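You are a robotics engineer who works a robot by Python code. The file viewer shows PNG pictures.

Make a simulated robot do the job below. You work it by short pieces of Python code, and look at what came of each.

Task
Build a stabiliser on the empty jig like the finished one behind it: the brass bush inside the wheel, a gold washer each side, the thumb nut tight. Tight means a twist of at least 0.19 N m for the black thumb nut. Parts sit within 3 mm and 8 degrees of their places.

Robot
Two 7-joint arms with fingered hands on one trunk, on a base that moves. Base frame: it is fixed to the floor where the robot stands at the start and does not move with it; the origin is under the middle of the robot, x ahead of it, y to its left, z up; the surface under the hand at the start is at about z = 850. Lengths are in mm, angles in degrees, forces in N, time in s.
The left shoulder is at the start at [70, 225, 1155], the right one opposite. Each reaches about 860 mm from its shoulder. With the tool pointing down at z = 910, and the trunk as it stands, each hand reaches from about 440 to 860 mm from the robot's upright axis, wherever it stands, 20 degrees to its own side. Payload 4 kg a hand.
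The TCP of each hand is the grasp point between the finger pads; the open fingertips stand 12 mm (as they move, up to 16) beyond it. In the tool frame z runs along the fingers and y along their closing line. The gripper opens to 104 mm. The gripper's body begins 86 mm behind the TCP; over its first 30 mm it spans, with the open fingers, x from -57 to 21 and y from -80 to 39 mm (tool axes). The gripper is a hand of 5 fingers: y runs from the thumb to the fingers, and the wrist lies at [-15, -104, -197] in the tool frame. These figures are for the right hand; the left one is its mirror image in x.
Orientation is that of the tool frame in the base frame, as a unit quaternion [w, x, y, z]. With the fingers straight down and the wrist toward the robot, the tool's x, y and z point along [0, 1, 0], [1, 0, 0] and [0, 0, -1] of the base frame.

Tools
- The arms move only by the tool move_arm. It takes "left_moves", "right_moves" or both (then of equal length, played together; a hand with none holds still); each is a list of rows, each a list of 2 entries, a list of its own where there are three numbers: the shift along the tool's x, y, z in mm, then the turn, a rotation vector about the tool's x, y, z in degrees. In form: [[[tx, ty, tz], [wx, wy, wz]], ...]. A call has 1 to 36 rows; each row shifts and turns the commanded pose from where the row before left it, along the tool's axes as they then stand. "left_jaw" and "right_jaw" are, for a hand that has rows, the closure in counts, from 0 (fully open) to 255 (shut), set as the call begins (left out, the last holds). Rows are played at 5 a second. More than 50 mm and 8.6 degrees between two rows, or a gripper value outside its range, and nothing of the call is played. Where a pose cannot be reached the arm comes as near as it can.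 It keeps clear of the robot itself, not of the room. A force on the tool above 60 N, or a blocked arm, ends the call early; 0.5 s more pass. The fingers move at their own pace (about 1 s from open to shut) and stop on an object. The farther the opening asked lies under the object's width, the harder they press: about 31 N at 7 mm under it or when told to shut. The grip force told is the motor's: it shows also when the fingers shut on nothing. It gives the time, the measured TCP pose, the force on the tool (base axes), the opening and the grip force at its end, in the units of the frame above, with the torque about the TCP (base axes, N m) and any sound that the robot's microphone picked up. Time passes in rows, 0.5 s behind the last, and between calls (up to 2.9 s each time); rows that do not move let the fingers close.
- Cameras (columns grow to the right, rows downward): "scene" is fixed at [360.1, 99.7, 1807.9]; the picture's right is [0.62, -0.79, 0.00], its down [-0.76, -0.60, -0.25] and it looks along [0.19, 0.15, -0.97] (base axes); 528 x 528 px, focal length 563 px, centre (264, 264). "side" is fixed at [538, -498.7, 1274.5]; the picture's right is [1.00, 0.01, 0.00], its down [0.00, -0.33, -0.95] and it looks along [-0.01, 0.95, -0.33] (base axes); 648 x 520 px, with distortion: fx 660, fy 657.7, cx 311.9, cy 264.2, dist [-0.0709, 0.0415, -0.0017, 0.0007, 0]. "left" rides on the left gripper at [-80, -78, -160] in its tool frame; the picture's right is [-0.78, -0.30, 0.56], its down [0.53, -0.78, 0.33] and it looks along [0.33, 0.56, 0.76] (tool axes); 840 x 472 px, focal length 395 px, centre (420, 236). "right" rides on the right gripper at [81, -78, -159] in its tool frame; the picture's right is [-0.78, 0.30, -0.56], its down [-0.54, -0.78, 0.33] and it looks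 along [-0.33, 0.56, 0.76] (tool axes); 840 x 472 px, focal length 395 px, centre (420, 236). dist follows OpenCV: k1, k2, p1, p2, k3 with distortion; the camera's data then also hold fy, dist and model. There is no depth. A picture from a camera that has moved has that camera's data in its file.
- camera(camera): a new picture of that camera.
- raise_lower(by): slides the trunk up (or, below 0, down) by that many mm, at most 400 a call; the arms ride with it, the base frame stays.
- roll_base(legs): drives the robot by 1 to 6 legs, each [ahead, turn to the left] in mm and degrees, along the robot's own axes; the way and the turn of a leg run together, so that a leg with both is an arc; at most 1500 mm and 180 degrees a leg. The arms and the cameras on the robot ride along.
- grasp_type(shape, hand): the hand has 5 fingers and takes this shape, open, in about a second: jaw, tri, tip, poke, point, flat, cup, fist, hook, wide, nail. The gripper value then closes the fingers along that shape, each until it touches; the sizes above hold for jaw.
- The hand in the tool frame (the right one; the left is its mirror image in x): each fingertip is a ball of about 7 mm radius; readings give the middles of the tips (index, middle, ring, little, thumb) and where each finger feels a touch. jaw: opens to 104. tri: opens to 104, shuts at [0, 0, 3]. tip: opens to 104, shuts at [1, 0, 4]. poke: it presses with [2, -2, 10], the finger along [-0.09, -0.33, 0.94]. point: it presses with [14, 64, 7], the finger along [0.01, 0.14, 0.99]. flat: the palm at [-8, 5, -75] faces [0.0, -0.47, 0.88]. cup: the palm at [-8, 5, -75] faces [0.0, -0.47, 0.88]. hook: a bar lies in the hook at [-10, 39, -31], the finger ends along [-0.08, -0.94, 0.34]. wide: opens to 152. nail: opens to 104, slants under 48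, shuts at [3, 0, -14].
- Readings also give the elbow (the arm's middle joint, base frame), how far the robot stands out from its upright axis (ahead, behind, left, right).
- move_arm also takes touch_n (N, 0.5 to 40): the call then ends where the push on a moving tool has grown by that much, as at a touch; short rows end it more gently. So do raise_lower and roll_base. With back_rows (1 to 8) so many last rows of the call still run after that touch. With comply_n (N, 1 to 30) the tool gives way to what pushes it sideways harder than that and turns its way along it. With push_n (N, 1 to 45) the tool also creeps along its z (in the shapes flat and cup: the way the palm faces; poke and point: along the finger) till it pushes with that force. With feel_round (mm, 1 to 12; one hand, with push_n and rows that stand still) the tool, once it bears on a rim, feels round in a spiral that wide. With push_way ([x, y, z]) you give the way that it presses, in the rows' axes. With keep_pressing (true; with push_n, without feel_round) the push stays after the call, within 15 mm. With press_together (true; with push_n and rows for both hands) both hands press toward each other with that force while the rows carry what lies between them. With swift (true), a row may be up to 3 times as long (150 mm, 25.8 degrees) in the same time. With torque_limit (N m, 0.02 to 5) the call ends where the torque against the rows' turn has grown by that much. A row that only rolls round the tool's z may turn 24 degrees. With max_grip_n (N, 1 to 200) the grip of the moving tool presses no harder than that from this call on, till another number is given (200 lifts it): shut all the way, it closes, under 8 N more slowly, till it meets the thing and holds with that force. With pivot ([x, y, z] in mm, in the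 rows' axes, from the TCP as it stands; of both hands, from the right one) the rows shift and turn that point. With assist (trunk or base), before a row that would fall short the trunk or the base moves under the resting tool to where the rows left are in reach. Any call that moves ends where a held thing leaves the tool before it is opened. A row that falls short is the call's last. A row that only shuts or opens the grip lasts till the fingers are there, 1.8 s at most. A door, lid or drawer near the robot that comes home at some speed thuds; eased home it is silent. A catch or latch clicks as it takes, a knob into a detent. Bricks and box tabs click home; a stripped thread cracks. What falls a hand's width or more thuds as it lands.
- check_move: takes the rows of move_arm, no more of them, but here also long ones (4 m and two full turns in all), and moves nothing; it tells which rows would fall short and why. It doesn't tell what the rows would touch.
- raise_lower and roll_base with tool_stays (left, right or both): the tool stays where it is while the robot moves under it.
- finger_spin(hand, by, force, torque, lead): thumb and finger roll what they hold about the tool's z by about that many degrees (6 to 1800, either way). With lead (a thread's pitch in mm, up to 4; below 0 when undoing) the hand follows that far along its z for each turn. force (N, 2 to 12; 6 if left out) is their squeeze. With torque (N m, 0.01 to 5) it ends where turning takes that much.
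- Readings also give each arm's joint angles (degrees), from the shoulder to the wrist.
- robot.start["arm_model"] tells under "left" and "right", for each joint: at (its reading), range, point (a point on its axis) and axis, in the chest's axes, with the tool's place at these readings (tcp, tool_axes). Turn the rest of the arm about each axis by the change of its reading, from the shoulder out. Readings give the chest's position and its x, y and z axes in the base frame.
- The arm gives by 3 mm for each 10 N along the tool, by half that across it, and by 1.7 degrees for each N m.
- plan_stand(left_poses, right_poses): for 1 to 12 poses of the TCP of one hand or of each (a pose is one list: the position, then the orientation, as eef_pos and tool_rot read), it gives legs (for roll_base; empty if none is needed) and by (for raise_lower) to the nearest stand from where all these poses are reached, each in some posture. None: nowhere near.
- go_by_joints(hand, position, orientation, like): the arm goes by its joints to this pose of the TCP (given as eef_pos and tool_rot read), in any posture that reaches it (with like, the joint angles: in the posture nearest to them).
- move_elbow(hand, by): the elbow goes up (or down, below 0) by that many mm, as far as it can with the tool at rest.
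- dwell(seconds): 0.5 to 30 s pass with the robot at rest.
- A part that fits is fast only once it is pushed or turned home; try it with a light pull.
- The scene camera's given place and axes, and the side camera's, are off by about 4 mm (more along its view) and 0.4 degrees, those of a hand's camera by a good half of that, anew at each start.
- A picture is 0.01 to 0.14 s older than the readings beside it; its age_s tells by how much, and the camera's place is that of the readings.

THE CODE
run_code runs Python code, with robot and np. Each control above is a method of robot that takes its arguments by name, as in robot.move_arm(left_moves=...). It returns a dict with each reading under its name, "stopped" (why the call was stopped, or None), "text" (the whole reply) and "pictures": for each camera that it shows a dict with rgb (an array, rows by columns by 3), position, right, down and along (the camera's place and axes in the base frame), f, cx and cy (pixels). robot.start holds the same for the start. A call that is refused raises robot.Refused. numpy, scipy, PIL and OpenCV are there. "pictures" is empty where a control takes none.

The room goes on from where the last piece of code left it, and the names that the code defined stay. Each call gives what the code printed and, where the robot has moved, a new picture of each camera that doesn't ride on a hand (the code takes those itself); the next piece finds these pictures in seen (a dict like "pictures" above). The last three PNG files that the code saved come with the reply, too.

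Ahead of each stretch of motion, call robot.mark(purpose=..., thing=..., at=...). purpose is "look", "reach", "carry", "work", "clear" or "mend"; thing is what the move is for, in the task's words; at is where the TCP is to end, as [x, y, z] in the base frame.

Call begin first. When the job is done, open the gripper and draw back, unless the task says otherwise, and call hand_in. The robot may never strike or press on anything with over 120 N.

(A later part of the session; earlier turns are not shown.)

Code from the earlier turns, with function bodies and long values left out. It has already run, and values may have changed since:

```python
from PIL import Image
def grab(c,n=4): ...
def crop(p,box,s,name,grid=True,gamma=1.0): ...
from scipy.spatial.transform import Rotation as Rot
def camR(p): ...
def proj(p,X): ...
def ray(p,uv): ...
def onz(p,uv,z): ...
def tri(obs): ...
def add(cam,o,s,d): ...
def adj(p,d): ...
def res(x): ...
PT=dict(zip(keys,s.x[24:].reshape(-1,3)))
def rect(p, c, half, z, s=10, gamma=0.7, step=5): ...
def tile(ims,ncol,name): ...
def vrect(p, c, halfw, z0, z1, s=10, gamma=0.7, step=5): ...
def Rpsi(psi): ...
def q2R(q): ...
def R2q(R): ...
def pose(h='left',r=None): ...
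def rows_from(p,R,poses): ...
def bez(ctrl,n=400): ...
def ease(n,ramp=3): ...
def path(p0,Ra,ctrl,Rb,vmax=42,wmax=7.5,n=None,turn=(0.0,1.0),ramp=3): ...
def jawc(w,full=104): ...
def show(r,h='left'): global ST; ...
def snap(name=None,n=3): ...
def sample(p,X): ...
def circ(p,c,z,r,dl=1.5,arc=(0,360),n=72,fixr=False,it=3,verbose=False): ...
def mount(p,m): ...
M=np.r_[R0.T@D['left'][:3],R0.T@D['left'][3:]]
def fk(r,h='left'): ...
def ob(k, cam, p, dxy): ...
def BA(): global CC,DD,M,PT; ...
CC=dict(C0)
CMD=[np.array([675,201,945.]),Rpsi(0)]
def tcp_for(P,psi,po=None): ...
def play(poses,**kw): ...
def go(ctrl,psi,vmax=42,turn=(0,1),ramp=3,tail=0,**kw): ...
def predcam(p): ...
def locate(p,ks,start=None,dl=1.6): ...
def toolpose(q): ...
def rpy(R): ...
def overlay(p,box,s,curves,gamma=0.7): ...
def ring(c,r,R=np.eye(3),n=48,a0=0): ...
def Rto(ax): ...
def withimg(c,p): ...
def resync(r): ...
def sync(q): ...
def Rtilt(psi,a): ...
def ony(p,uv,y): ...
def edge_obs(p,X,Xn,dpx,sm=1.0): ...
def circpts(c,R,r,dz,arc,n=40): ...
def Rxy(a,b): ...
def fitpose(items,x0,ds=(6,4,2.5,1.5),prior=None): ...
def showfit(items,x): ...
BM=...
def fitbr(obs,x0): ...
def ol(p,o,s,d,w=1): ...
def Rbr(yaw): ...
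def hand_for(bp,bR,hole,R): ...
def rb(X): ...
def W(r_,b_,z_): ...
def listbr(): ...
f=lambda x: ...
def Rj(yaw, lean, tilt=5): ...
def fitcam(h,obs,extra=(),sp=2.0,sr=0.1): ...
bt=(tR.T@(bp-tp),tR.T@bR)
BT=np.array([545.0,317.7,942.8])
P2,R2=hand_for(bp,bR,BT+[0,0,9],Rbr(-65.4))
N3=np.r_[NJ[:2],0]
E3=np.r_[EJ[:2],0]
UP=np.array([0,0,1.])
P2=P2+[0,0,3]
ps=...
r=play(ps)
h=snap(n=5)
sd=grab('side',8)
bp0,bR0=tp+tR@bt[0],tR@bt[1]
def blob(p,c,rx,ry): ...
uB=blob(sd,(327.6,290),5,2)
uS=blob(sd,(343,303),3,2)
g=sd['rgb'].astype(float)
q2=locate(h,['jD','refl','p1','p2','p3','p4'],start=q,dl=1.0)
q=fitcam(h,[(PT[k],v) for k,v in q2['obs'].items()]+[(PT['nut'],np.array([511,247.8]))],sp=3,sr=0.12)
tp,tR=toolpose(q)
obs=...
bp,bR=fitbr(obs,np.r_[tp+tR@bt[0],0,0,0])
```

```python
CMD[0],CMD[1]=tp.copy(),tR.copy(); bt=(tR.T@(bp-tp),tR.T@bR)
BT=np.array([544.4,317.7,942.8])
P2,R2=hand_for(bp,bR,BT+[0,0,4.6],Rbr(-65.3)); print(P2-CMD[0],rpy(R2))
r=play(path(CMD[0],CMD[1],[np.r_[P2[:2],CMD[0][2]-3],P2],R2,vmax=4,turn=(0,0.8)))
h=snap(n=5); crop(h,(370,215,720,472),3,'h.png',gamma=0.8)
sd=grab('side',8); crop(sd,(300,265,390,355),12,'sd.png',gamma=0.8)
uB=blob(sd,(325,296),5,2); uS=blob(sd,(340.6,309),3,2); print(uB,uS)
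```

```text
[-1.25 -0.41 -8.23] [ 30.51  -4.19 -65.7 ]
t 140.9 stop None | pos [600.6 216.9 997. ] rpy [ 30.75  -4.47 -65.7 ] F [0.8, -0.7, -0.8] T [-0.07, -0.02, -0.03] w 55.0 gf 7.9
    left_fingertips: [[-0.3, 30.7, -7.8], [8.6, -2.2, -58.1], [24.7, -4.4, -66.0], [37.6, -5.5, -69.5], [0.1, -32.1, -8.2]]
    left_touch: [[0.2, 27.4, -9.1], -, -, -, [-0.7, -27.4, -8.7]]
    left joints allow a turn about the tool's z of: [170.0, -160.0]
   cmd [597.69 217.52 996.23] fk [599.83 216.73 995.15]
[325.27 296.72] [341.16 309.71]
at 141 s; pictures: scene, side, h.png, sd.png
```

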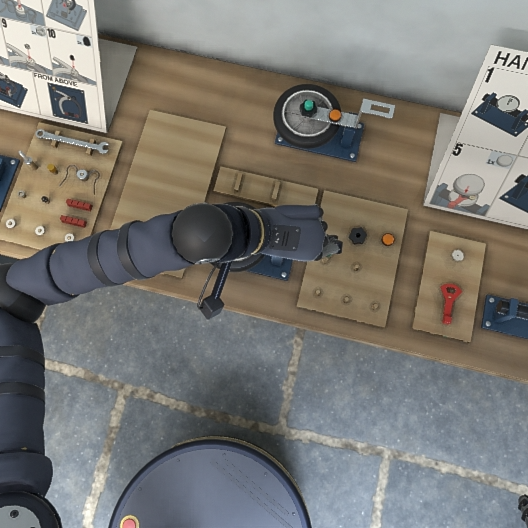

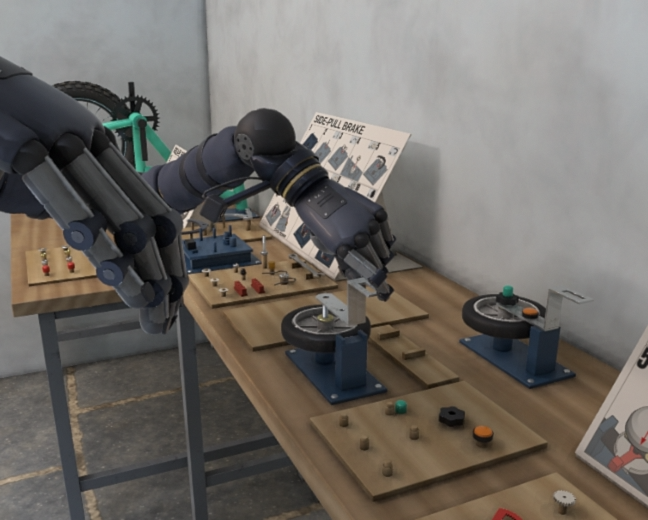

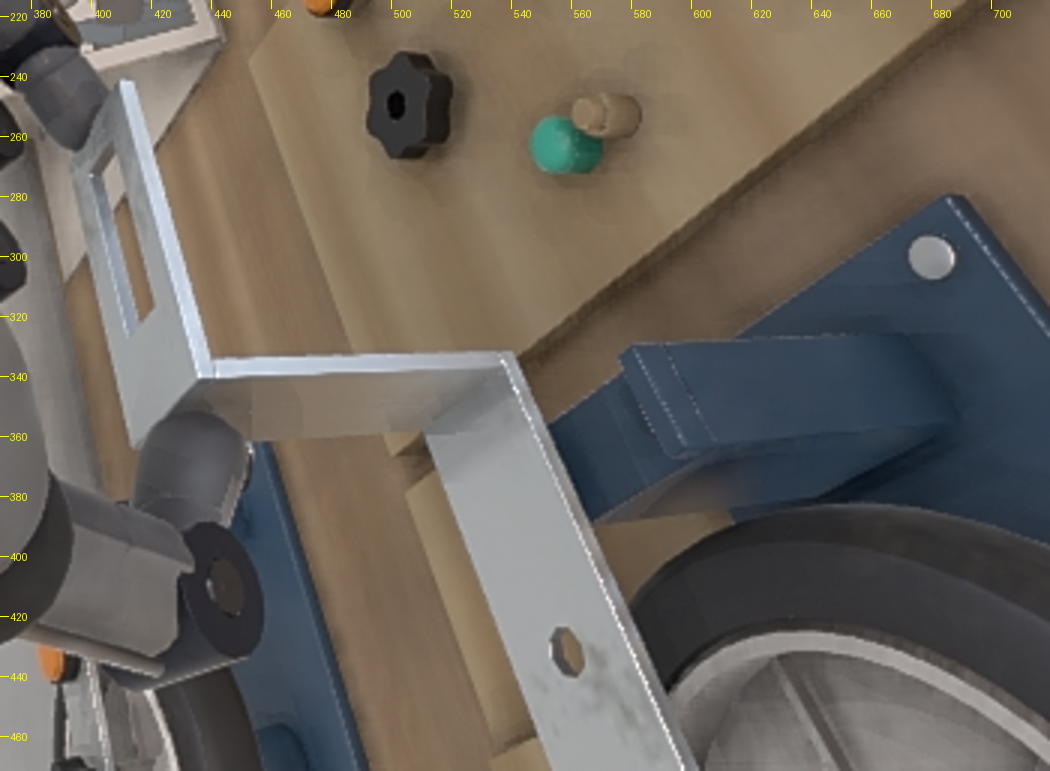

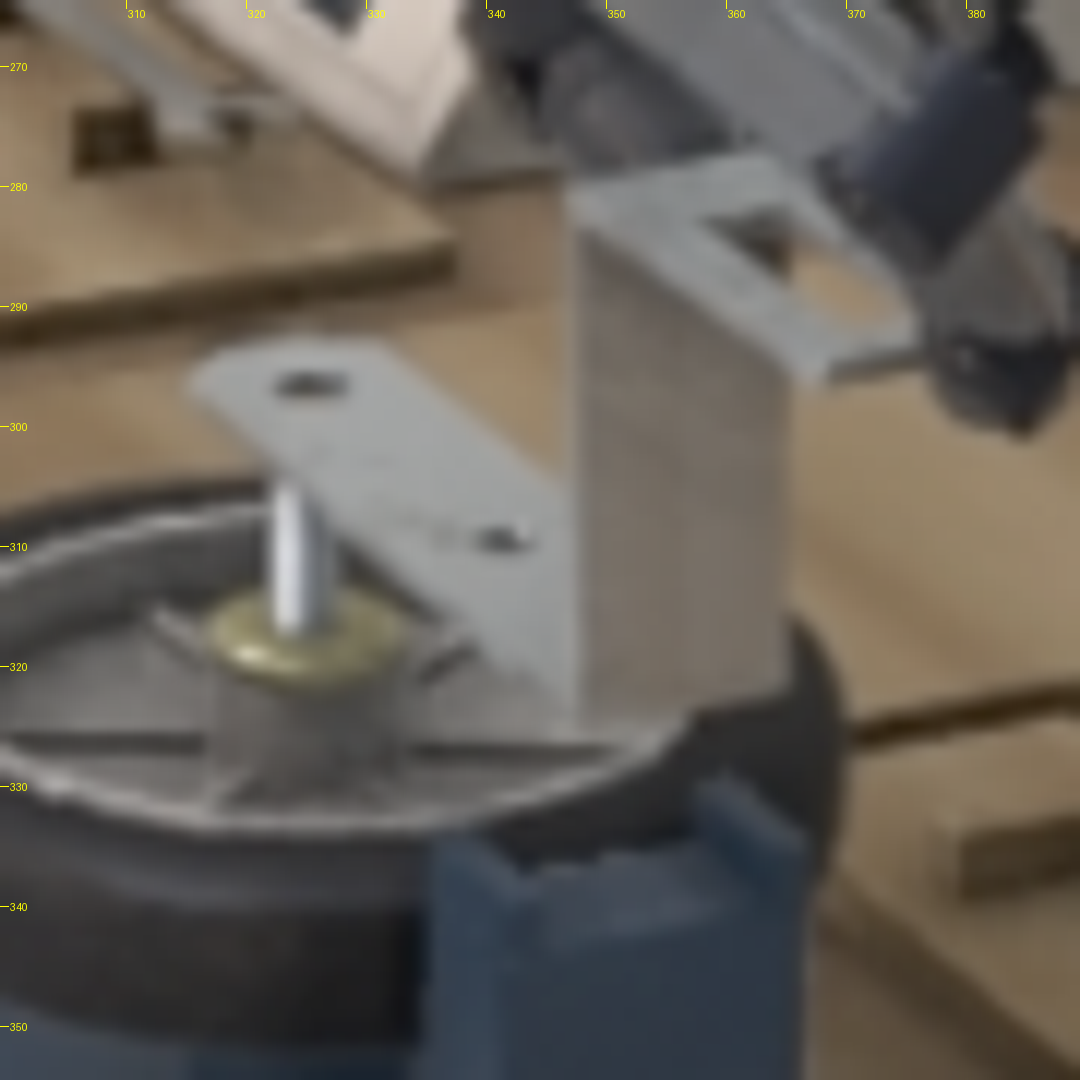

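```python
q0=adj(mount(h,M),np.array([-3.2,-0.7,-0.7,0,-0.02,-0.04]))
q2=locate(h,['jD','refl','p1','p2','p3','p4'],start=q0,dl=1.0)
q=fitcam(h,[(PT[k],v) for k,v in q2['obs'].items()]+[(PT['nut'],np.array([370+396/3-.5,215+105/3-.5]))],sp=3,sr=0.12)
tp,tR=toolpose(q); bp,bR=tp+tR@bt[0],tR@bt[1]
print(tp,rpy(tR),'hole',bp,Rot.from_matrix(bR).as_euler('ZYX',degrees=True),proj(CC['side'],bp)+[.4,0],proj(CC['side'],bp+bR@[48,0,0])+[.4,0])
```

```text
jD [-1.25 -0.8 ] 0.05;   refl [-0.9  -0.65] 0.06;   p1 [-0.82 -1.24] 0.14;   p2 [-1.32 -0.76] 0.05;   p3 [-0.87 -0.87] 0.04;   p4 [-0.82 -0.56] 0.09;
  d [-1.7   0.09 -0.94 -0.    0.01 -0.07] res 0.5690331770746297 tcp [598.08 217.4  994.24] cmd [597.69 217.52 996.23]
d [-1.93  0.08 -0.86  0.   -0.01 -0.04] res [-0.2 -0.   0.  -0.3  0.6  0.4 -0.3 -0.   0.2 -0.1  0.2 -0.5 -0.5  0.6]
[598.21 216.71 995.14] [ 30.7   -4.41 -65.88] hole [545.44 316.93 945.84] [-65.47  -0.22   0.19] [325.68 297.74] [341.59 310.5 ]
at 141 s; pictures: none, as the robot has not moved
```

```python
p0=CMD[0].copy()
r=play([(p0+[-0.5,0.5,-1],R2),(p0+[-0.5,0.5,-3],R2),(p0+[-0.5,0.5,-5],R2),(p0+[-0.5,0.5,-7],R2),(p0+[-0.5,0.5,-9],R2)],touch_n=2)
h=snap(n=5); crop(h,(370,215,720,472),3,'h.png',gamma=0.8)
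sd=grab('side',8); crop(sd,(300,265,390,355),12,'sd.png',gamma=0.8)
```

```text
t 142.2 stop None | pos [600.6 216.1 987.2] rpy [ 30.75  -4.47 -65.7 ] F [0.0, 0.2, -0.2] T [-0.03, -0.04, 0.02] w 55.0 gf 7.8
    left_fingertips: [[-0.3, 30.7, -7.8], [8.6, -2.2, -58.1], [24.7, -4.4, -66.0], [37.6, -5.5, -69.5], [0.1, -32.1, -8.2]]
    left_touch: [[-0.2, 27.7, -9.5], -, -, -, [-1.2, -26.4, -9.1]]
    left joints allow a turn about the tool's z of: [170.0, -160.0]
   cmd [597.19 218.02 987.23] fk [599.76 217.32 986.55]
at 142 s; pictures: scene, side, h.png, sd.png
```

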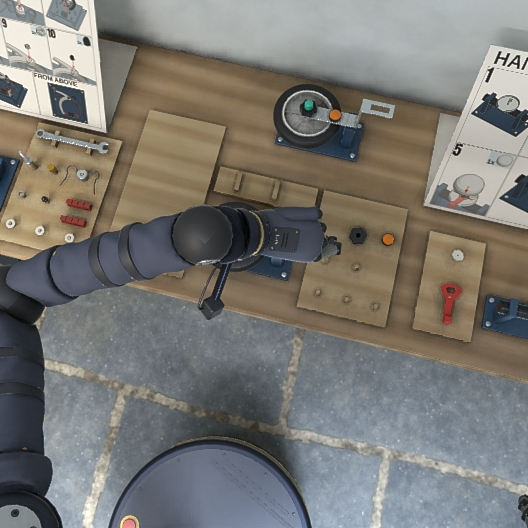

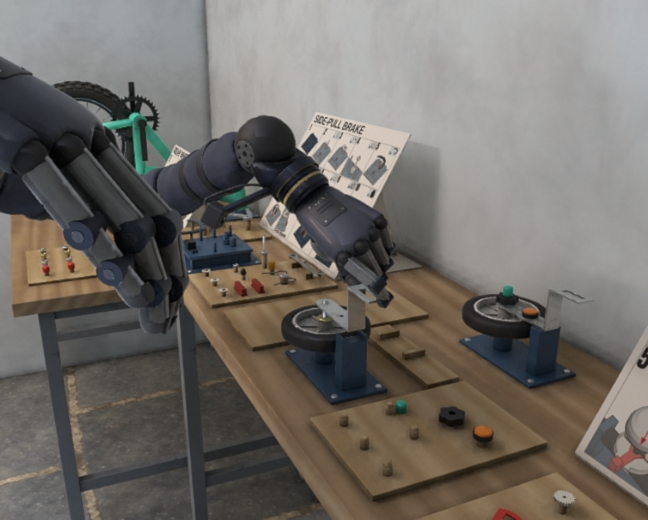

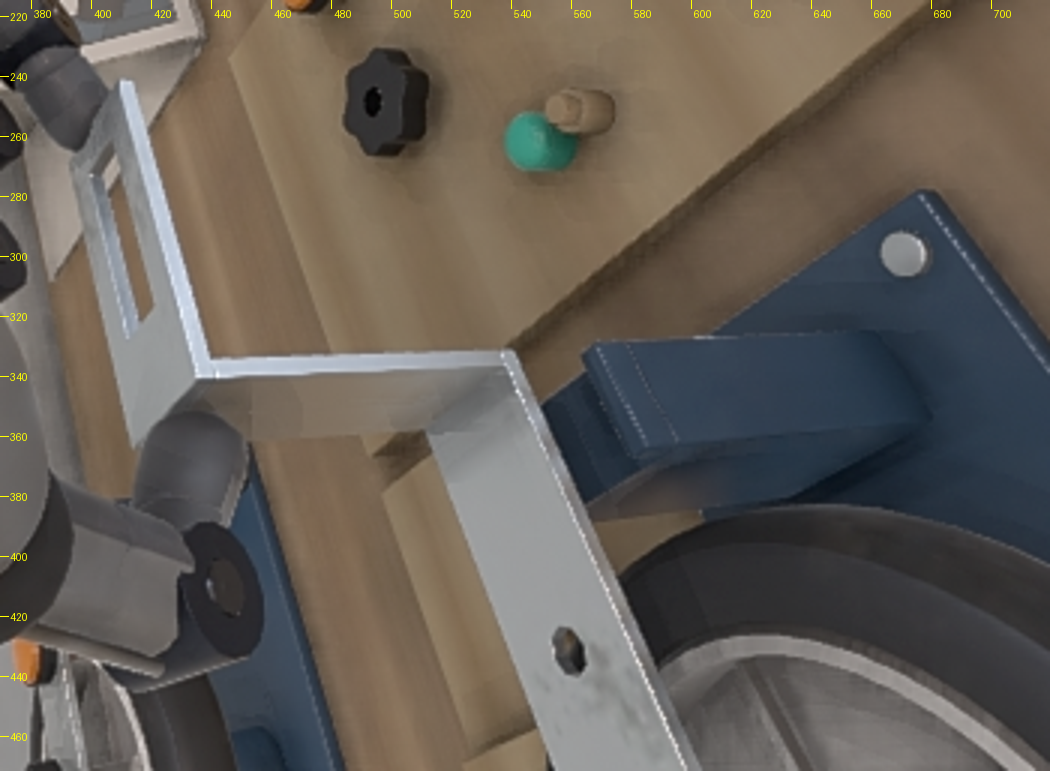

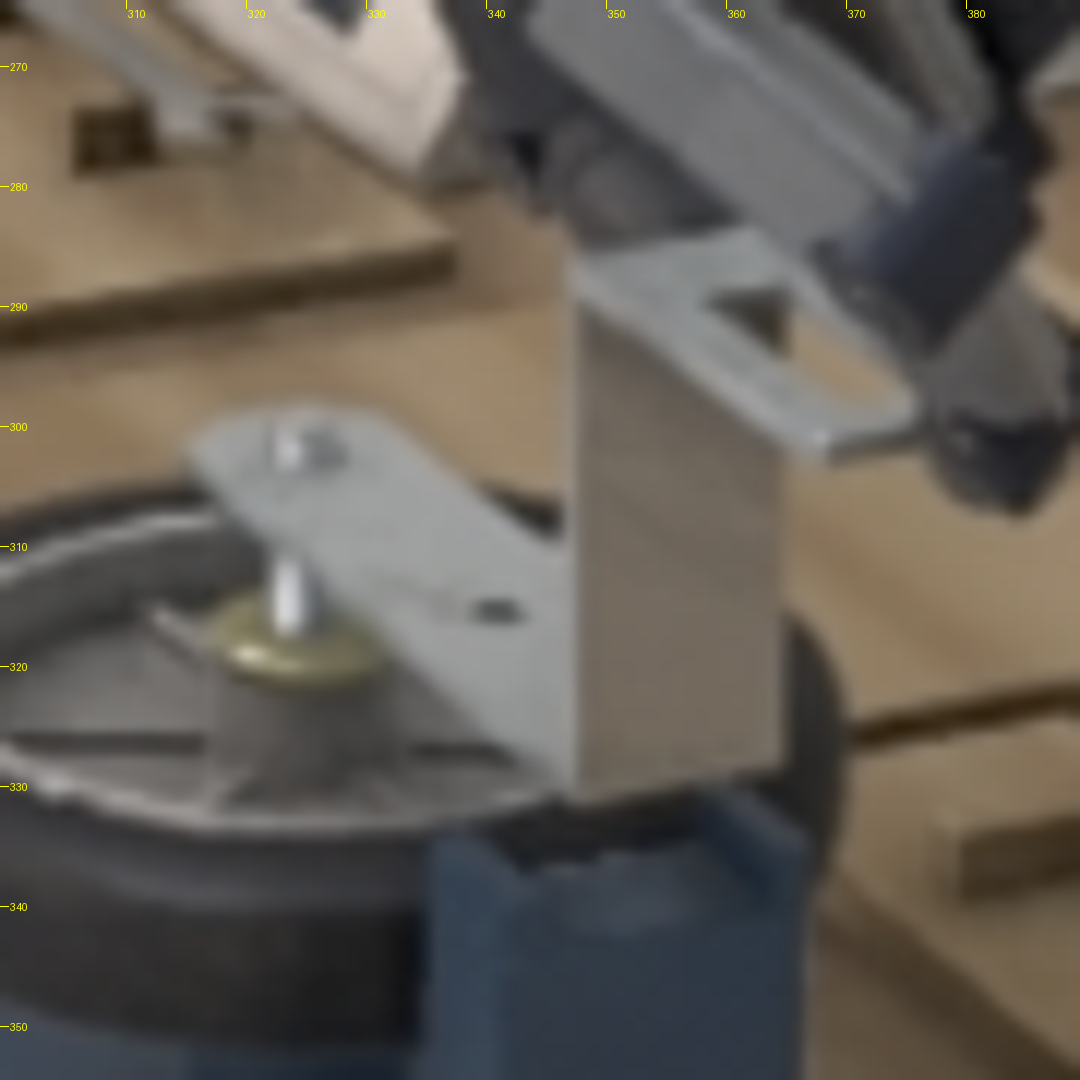

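```python
crop(sd,(328,315,378,352),24,'sd.png',gamma=0.5)
sc=grab('scene',4)
crop(sd,(510,300,575,345),16,'sd2.png',gamma=0.5)
```

```text
at 142 s; pictures: sd.png, sd2.png
```

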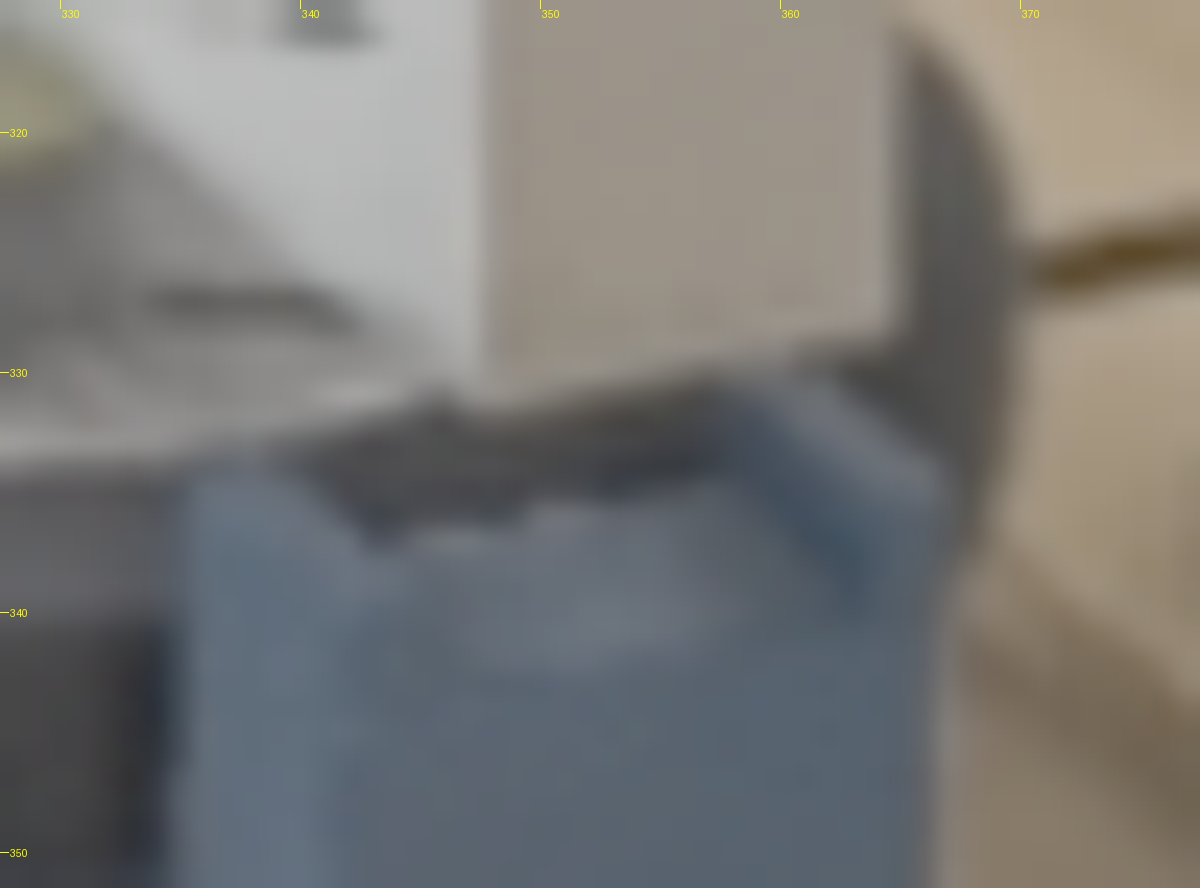

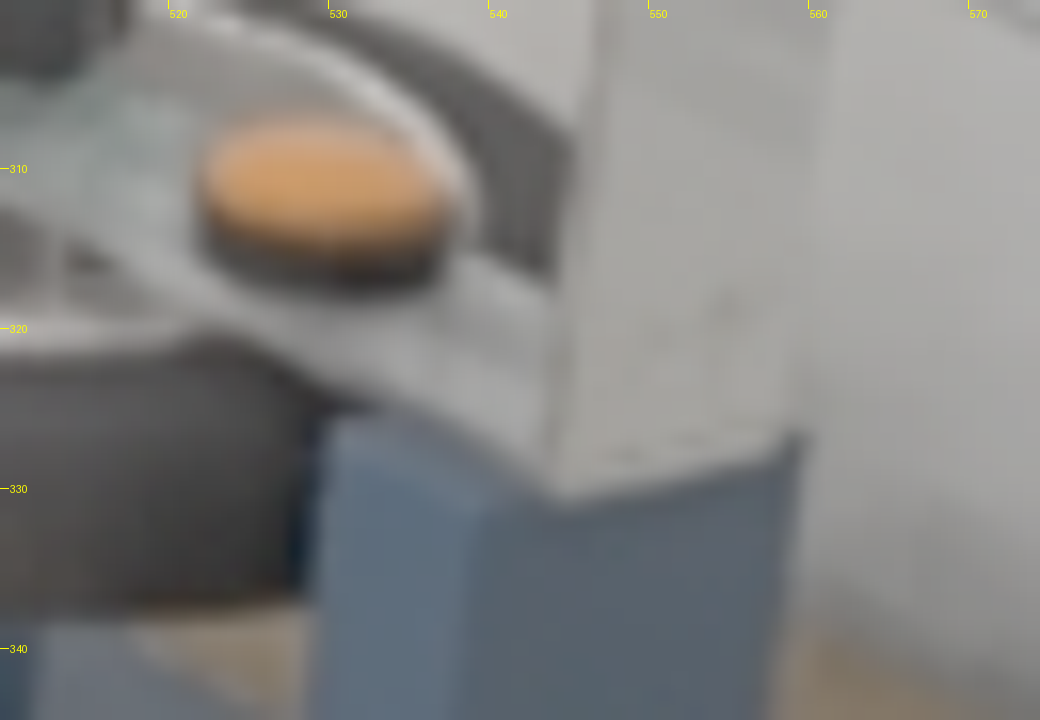

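```python
p0=CMD[0].copy(); Rz=Rbr(-0.5); c0=np.r_[BT[:2],p0[2]]
p1=c0+Rz@(p0-c0); R3=Rz@R2
r=play([(p1+[0,0,-z],R3) for z in (3,7,10.5,13.5,15.5,17,18.2,19.2)],touch_n=2.5)
h=snap(n=5); crop(h,(370,215,720,472),3,'h.png',gamma=0.8)
sd=grab('side',8); crop(sd,(300,275,390,365),12,'sd.png',gamma=0.7)
```

```text
t 144.0 stop None | pos [600.  216.6 968.1] rpy [ 30.6   -3.91 -66.28] F [0.1, -0.8, 0.7] T [-0.03, -0.03, 0.05] w 54.6 gf 7.9
    left_fingertips: [[-0.2, 31.1, -8.2], [8.6, -2.2, -58.1], [24.7, -4.4, -66.0], [37.6, -5.5, -69.5], [1.2, -31.6, -10.1]]
    left_touch: [[0.1, 26.3, -8.7], -, -, -, [-0.5, -26.6, -9.5]]
    left joints allow a turn about the tool's z of: [180.0, -160.0]
   cmd [596.32 217.57 968.03] fk [598.1  216.43 967.97]
at 144 s; pictures: scene, side, h.png, sd.png
```

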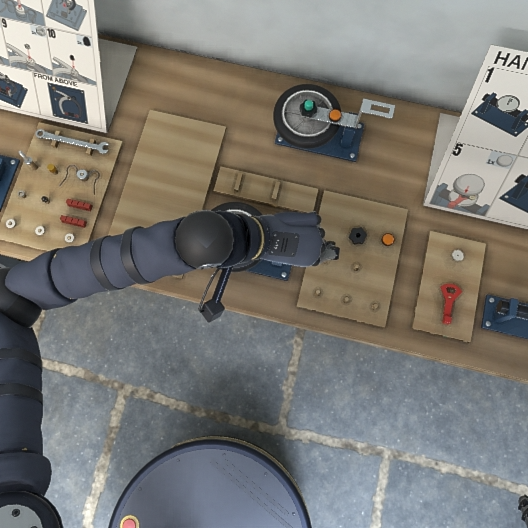

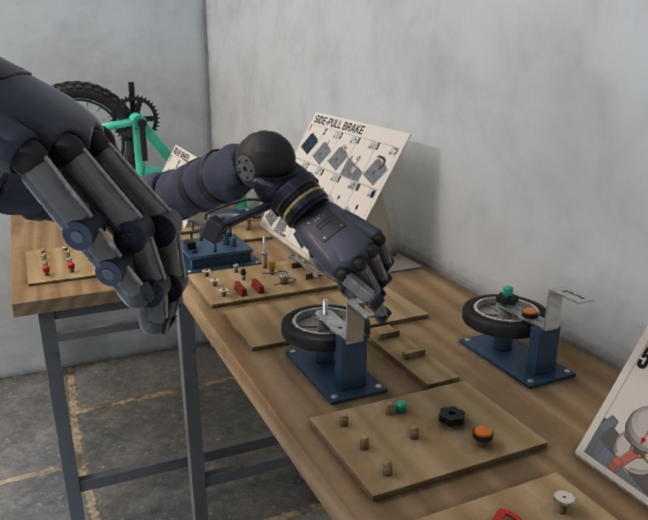

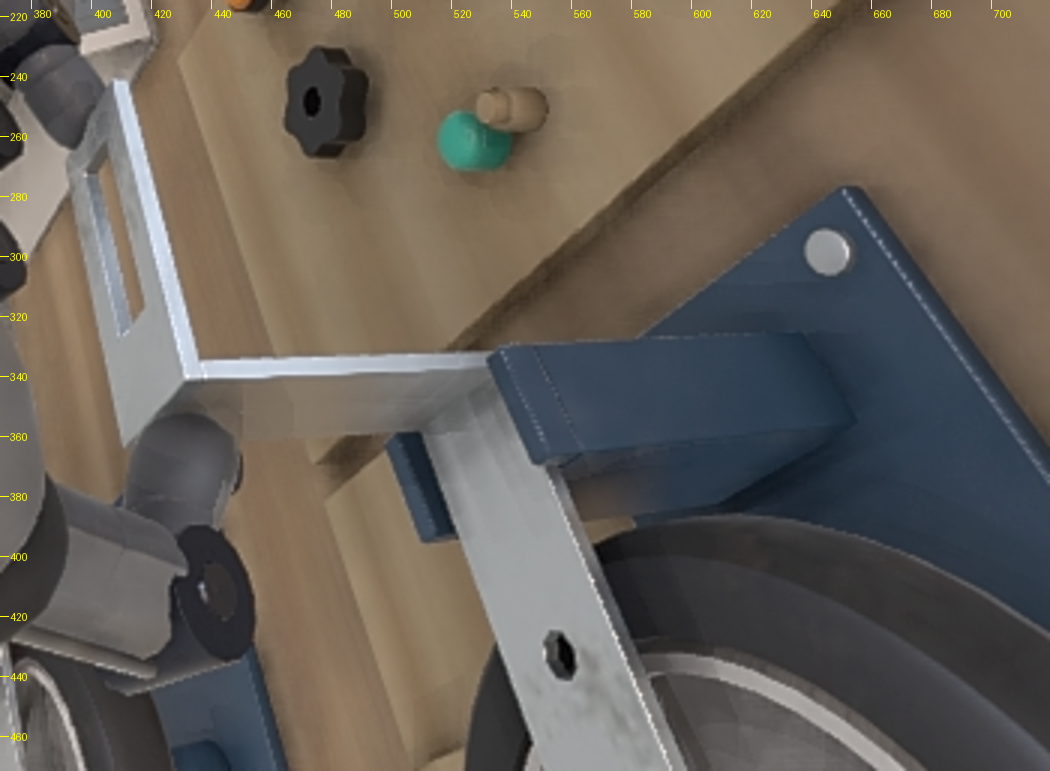

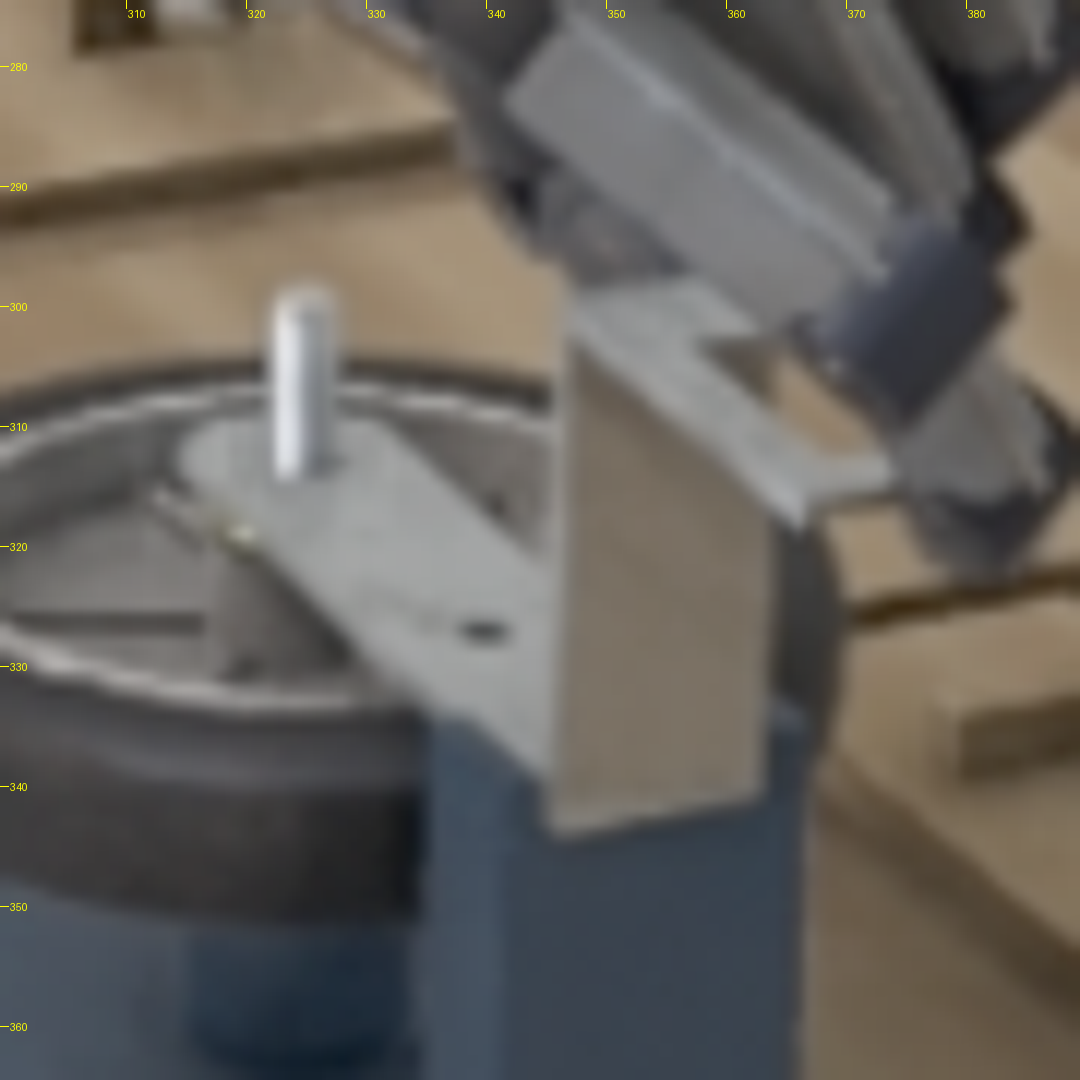

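```python
robot.mark(purpose='clear',thing='bracket',at=[float(v) for v in np.round(CMD[0])])
r=show(robot.grasp_type(shape='tip',hand='left'))
h=snap(n=5); crop(h,(370,215,720,472),3,'h.png',gamma=0.8)
sd=grab('side',8); crop(sd,(300,275,390,365),12,'sd.png',gamma=0.7)
crop(sd,(480,275,545,325),16,'sd2.png',gamma=0.5)
```

```text
t 144.9 stop None | pos [598.4 216.7 968.8] rpy [ 30.6   -3.91 -66.28] F [0.5, 0.4, -0.2] T [-0.02, 0.01, 0.02] w 99.7 gf 0.0
    left_fingertips: [[0.6, 57.9, 3.1], [8.5, -3.5, -48.1], [25.0, -6.9, -56.9], [36.4, -8.3, -63.5], [0.9, -58.4, 1.0]]
at 145 s; pictures: scene, side, h.png, sd.png, sd2.png
```

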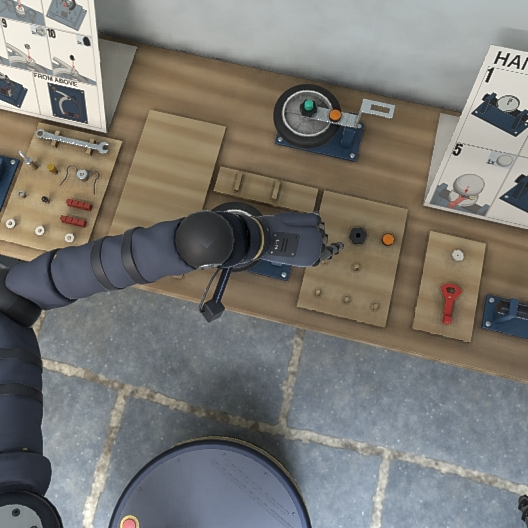

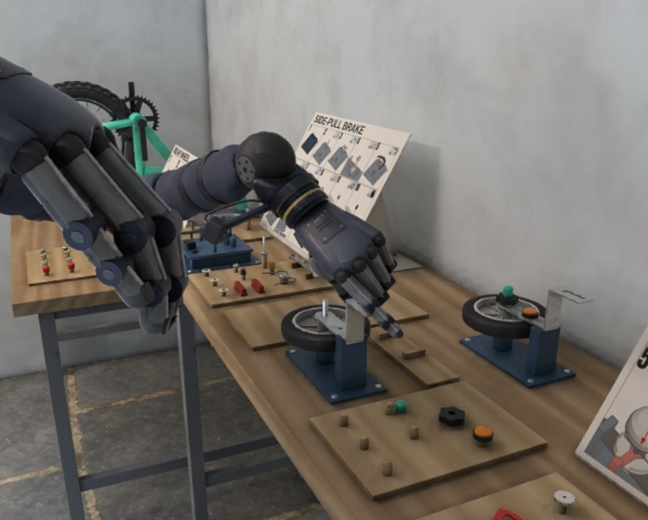

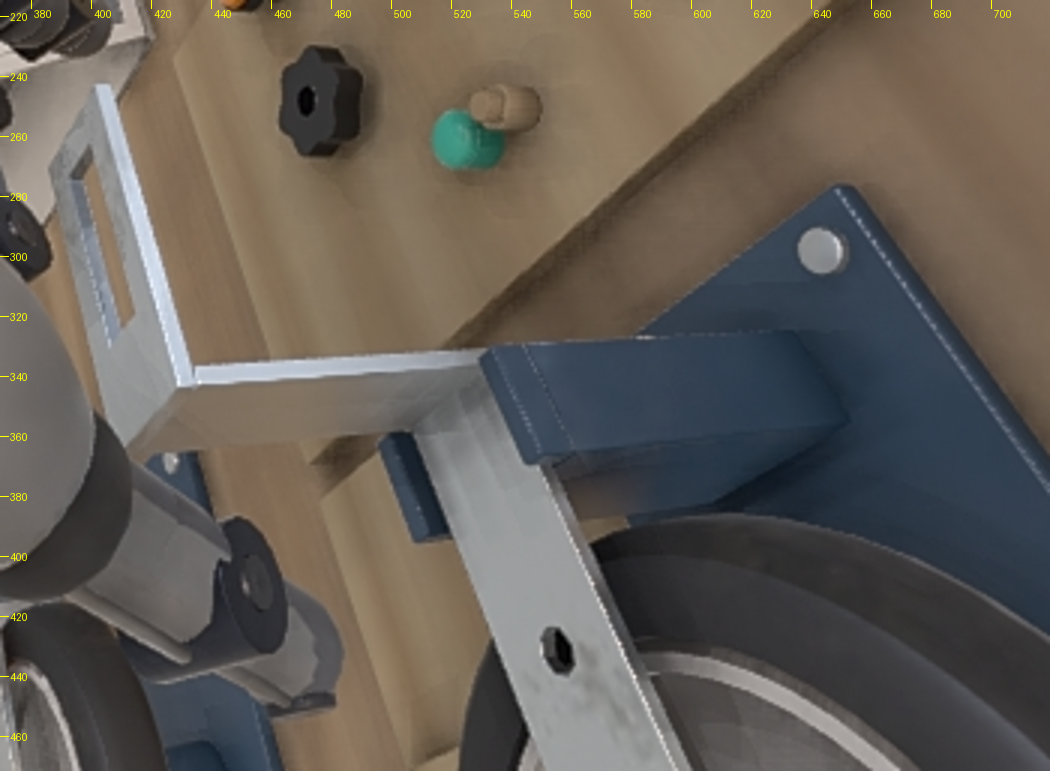

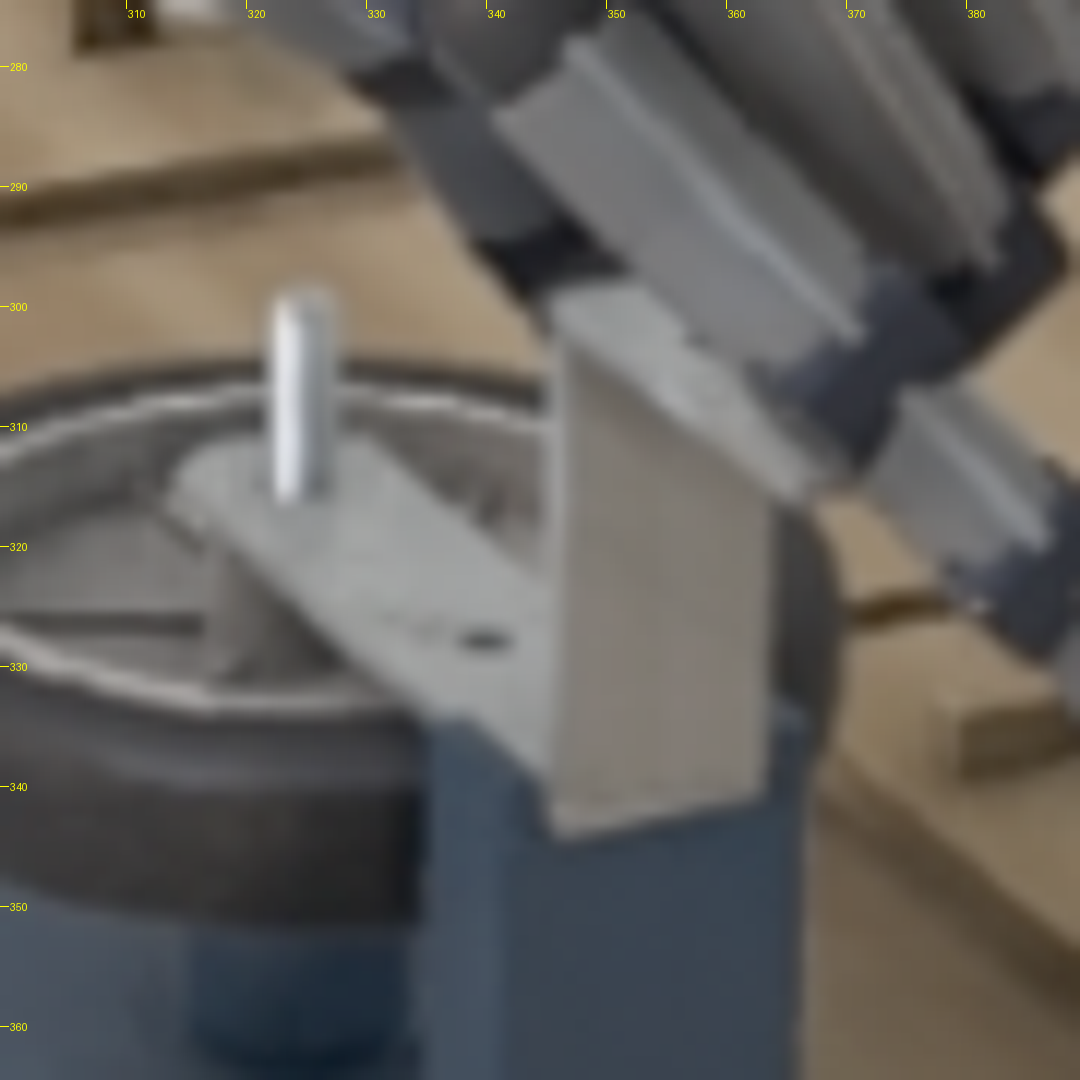

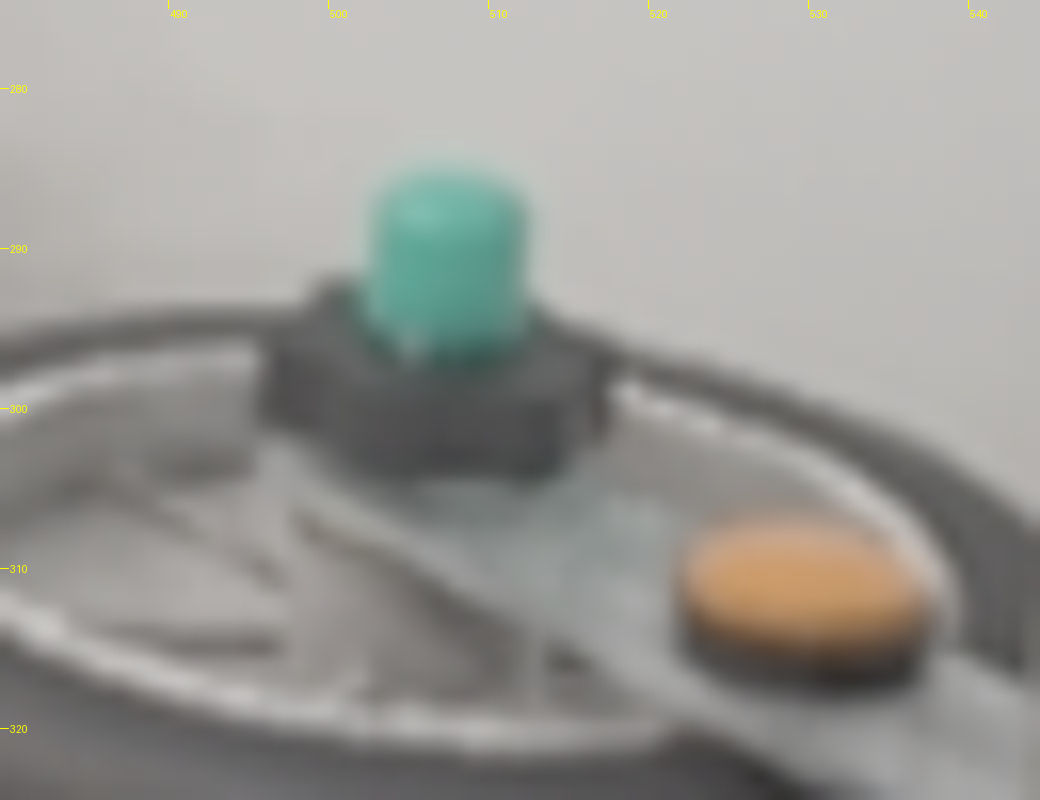

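```python
q0=adj(mount(h,M),np.array([-2.0,0,-0.8,0,-0.01,-0.04]))
q=fitcam(h,[(PT['jD'],np.array([370+822/3-.5,215+250/3-.5])),(PT['nut'],np.array([370+307/3-.5,215+100/3-.5]))],sp=3)
q2=locate(h,['jD','refl','p1','p2','p3','p4'],start=q,dl=1.0)
q=fitcam(h,[(PT[k],v) for k,v in q2['obs'].items()]+[(PT['nut'],np.array([370+307/3-.5,215+100/3-.5]))],sp=3,sr=0.12)
tp,tR=toolpose(q); print(tp,rpy(tR),CMD[0],rpy(CMD[1]))
CMD[0]=(CMD[0]+tp)/2; CMD[1]=tR.copy()
def seg(a,b,r,n=8): return [(np.array(a)+(np.array(b)-np.array(a))*t,r) for t in np.linspace(0,1,n)]
def boxp(lo,hi,n=7): return [(np.array([x,y,z]),0.) for x in np.linspace(lo[0],hi[0],n) for y in np.linspace(lo[1],hi[1],n) for z in np.linspace(lo[2],hi[2],4)]
def handpts(w):
    L=seg((0,-w/2-7,9),(0,-max(w/2+15,35),-20),9)+seg((0,-max(w/2+15,35),-20),(0,-58,-65),13)+seg((0,w/2+7,9),(0,max(w/2+12,38),-28),9)+seg((0,max(w/2+12,38),-28),(-8,28,-80),12)\
      +boxp((0,-15,-100),(58,41,-37))+boxp((-24,-80,-116),(57,39,-86))+seg((15,-50,-125),(15,-104,-197),42)+[(np.array([-86,-88,-174.]),30)]+seg((-86,-88,-174),(-20,-90,-190),8)
    return np.array([a for a,_ in L]),np.array([b for _,b in L])
BOX=[((87,-11.7,53),(140,11.7,56)),((87,-11.7,-3),(90,11.7,56)),((-12,-11.7,-3),(90,11.7,0)),((70,-17.3,-66),(87.5,17.3,3.3)),((-4,-4,0),(4,4,22.5))]
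BO=np.array([544.4,317.7,920.5]); BRm=Rbr(-65.6)
def clear(P,R_,w,boxes=(0,1)):
    X,rr=handpts(w); Y=(P+X@R_.T-BO)@BRm; best=1e9
    for i in boxes:
        lo,hi=BOX[i]; d=np.linalg.norm(np.maximum(np.maximum(np.array(lo)-Y,Y-np.array(hi)),0),axis=1)-rr; best=min(best,d.min())
    return round(float(best),1)
NUT=PT['nut'].copy(); Rn=Rpsi(42)
Pn=np.array([NUT[0],NUT[1],863.3])-Rn@np.array([0,0,10.]); Ph=Pn+[0,0,25]
ps=path(CMD[0],CMD[1],[CMD[0]+45*UP+20*N3,np.r_[Ph[:2],1015]+10*N3,Ph+[0,0,45],Ph],Rn,vmax=35,wmax=8,turn=(0.08,0.92))
print(len(ps),[clear(P,R_,max(42,100-20*i)) for i,(P,R_) in enumerate(ps)],[clear(P,R_,100) for P,R_ in ps[:5]],clear(Pn,Rn,42),clear(CMD[0],CMD[1],100))
c=robot.check_move(left_moves=rows_from(CMD[0],CMD[1],ps+[(Pn,Rn)])); print(c['text'])
```

```text
d [-1.83  0.9   0.39 -0.   -0.    0.01] res [ 0.1 -0.  -0.1  0. ]
   jD [0.27 0.39] 0.04;   refl [-1.05  1.08] 0.04;   p1 [ 0.87 -0.45] 0.12;   p2 [0.71 0.2 ] 0.1;   p3 [ 1.38 -0.07] 0.1;   p4 [1.14 0.44] 0.08;
  d [-1.65  0.53 -0.5   0.01 -0.   -0.07] res 1.4548626438859174 tcp [596.68 216.97 967.2 ] cmd [596.32 217.57 968.03]
d [-2.17  0.62 -0.28  0.01 -0.06 -0.04] res [-0.4 -0.1 -1.1 -0.2  0.5  0.8 -0.  -0.2  0.5 -0.   0.4 -0.4 -0.6  0.6]
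[596.08 217.16 967.24] [ 30.57  -3.96 -66.29] [596.32 217.57 968.03] [ 30.51  -4.19 -66.2 ]
20 [21.5, 11.2, 1.6, 3.7, 10.2, 15.2, 18.5, 20.3, 22.6, 28.1, 33.9, 38.8, 44.1, 47.7, 38.5, 33.2, 28.6, 28.9, 25.7, 24.8] [21.5, 21.1, 19.5, 14.3, 8.1] 23.7 21.5
every row is in reach
left fingertips at the last pose, as now bent (base frame): [[736.0, 195.0, 871.0], [685.0, 160.0, 922.0], [671.0, 170.0, 931.0], [663.0, 178.0, 937.0], [650.0, 118.0, 872.0]]
at 145 s; pictures: scene, side
```

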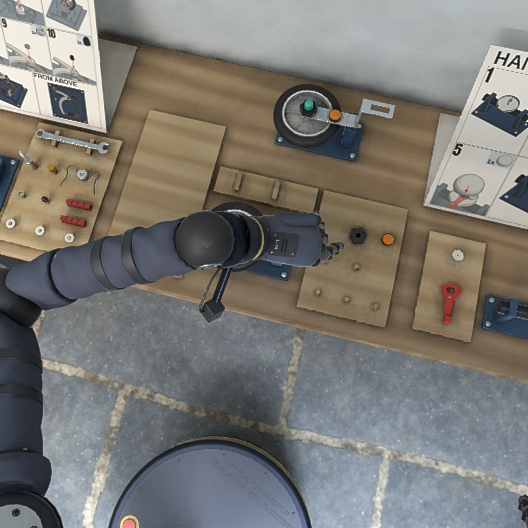

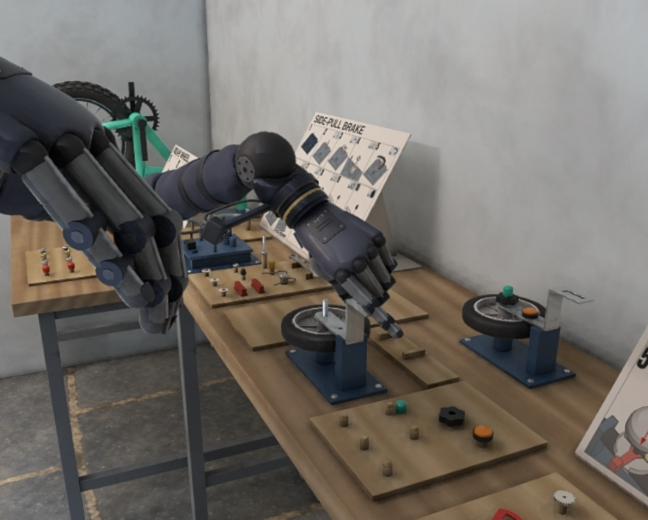

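```python
ps=path(CMD[0],CMD[1],[CMD[0]+60*UP+5*N3,np.r_[Ph[:2],1020]+15*N3,Ph+[0,0,45],Ph],Rn,vmax=35,wmax=8,turn=(0.08,0.92))
k=5
print([clear(P,R_,100) for P,R_ in ps[:k]],[clear(P,R_,42) for P,R_ in ps[k-1:]],[clear(P,R_,100) for P,R_ in ps[k-1:k+3]])
assert min([clear(P,R_,100) for P,R_ in ps[:k+3]]+[clear(P,R_,42) for P,R_ in ps[k-1:]])>10
robot.mark(purpose='clear',thing='bracket',at=[float(v) for v in np.round(ps[k-1][0])])
r=play(ps[:k])
robot.mark(purpose='reach',thing='thumb nut',at=[float(v) for v in np.round(Pn)])
r=play(ps[k:],left_jaw=jawc(40))
print(r['left_joint angles'])
h=snap(n=5); Image.fromarray(h['rgb']).resize((1680,944),Image.BICUBIC).save('h0.png')
```

```text
[21.5, 21.0, 19.2, 16.2, 13.7] [13.1, 18.8, 21.8, 22.8, 24.0, 29.0, 35.8, 40.2, 44.8, 49.9, 39.7, 33.3, 28.8, 28.8, 25.8, 24.8] [13.7, 13.1, 13.8, 12.0]
t 146.4 stop None | pos [ 619.3  209.4 1011.1] rpy [ 25.94  -7.42 -49.66] F [-0.1, 0.3, 0.4] T [0.01, -0.01, 0.0] w 93.8 gf 0.0
    left_fingertips: [[-0.1, 58.5, 1.7], [8.5, -3.5, -48.1], [25.9, -7.0, -55.4], [36.0, -7.9, -61.4], [0.3, -58.8, 1.1]]
    left joints allow a turn about the tool's z of: [180.0, -140.0]
   cmd [ 615.57  210.17 1009.6 ] fk [ 617.76  209.85 1008.15]
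t 149.7 stop None | pos [691.7 156.6 898.1] rpy [ 0.02  0.51 41.84] F [0.1, 0.2, 0.1] T [0.03, -0.04, -0.02] w 39.5 gf 0.0
    left_fingertips: [[0.5, 26.6, 3.9], [7.8, -4.1, -46.9], [24.6, -7.6, -54.9], [35.9, -8.3, -61.0], [0.0, -28.0, 2.5]]
    left joints allow a turn about the tool's z of: [130.0, -50.0]
   cmd [690.34 158.07 898.3 ] fk [692.04 155.73 898.76]
[60.2, 9.9, -44.2, 68.0, 8.6, -99.6, 69.6]
at 150 s; pictures: scene, side, h0.png
```

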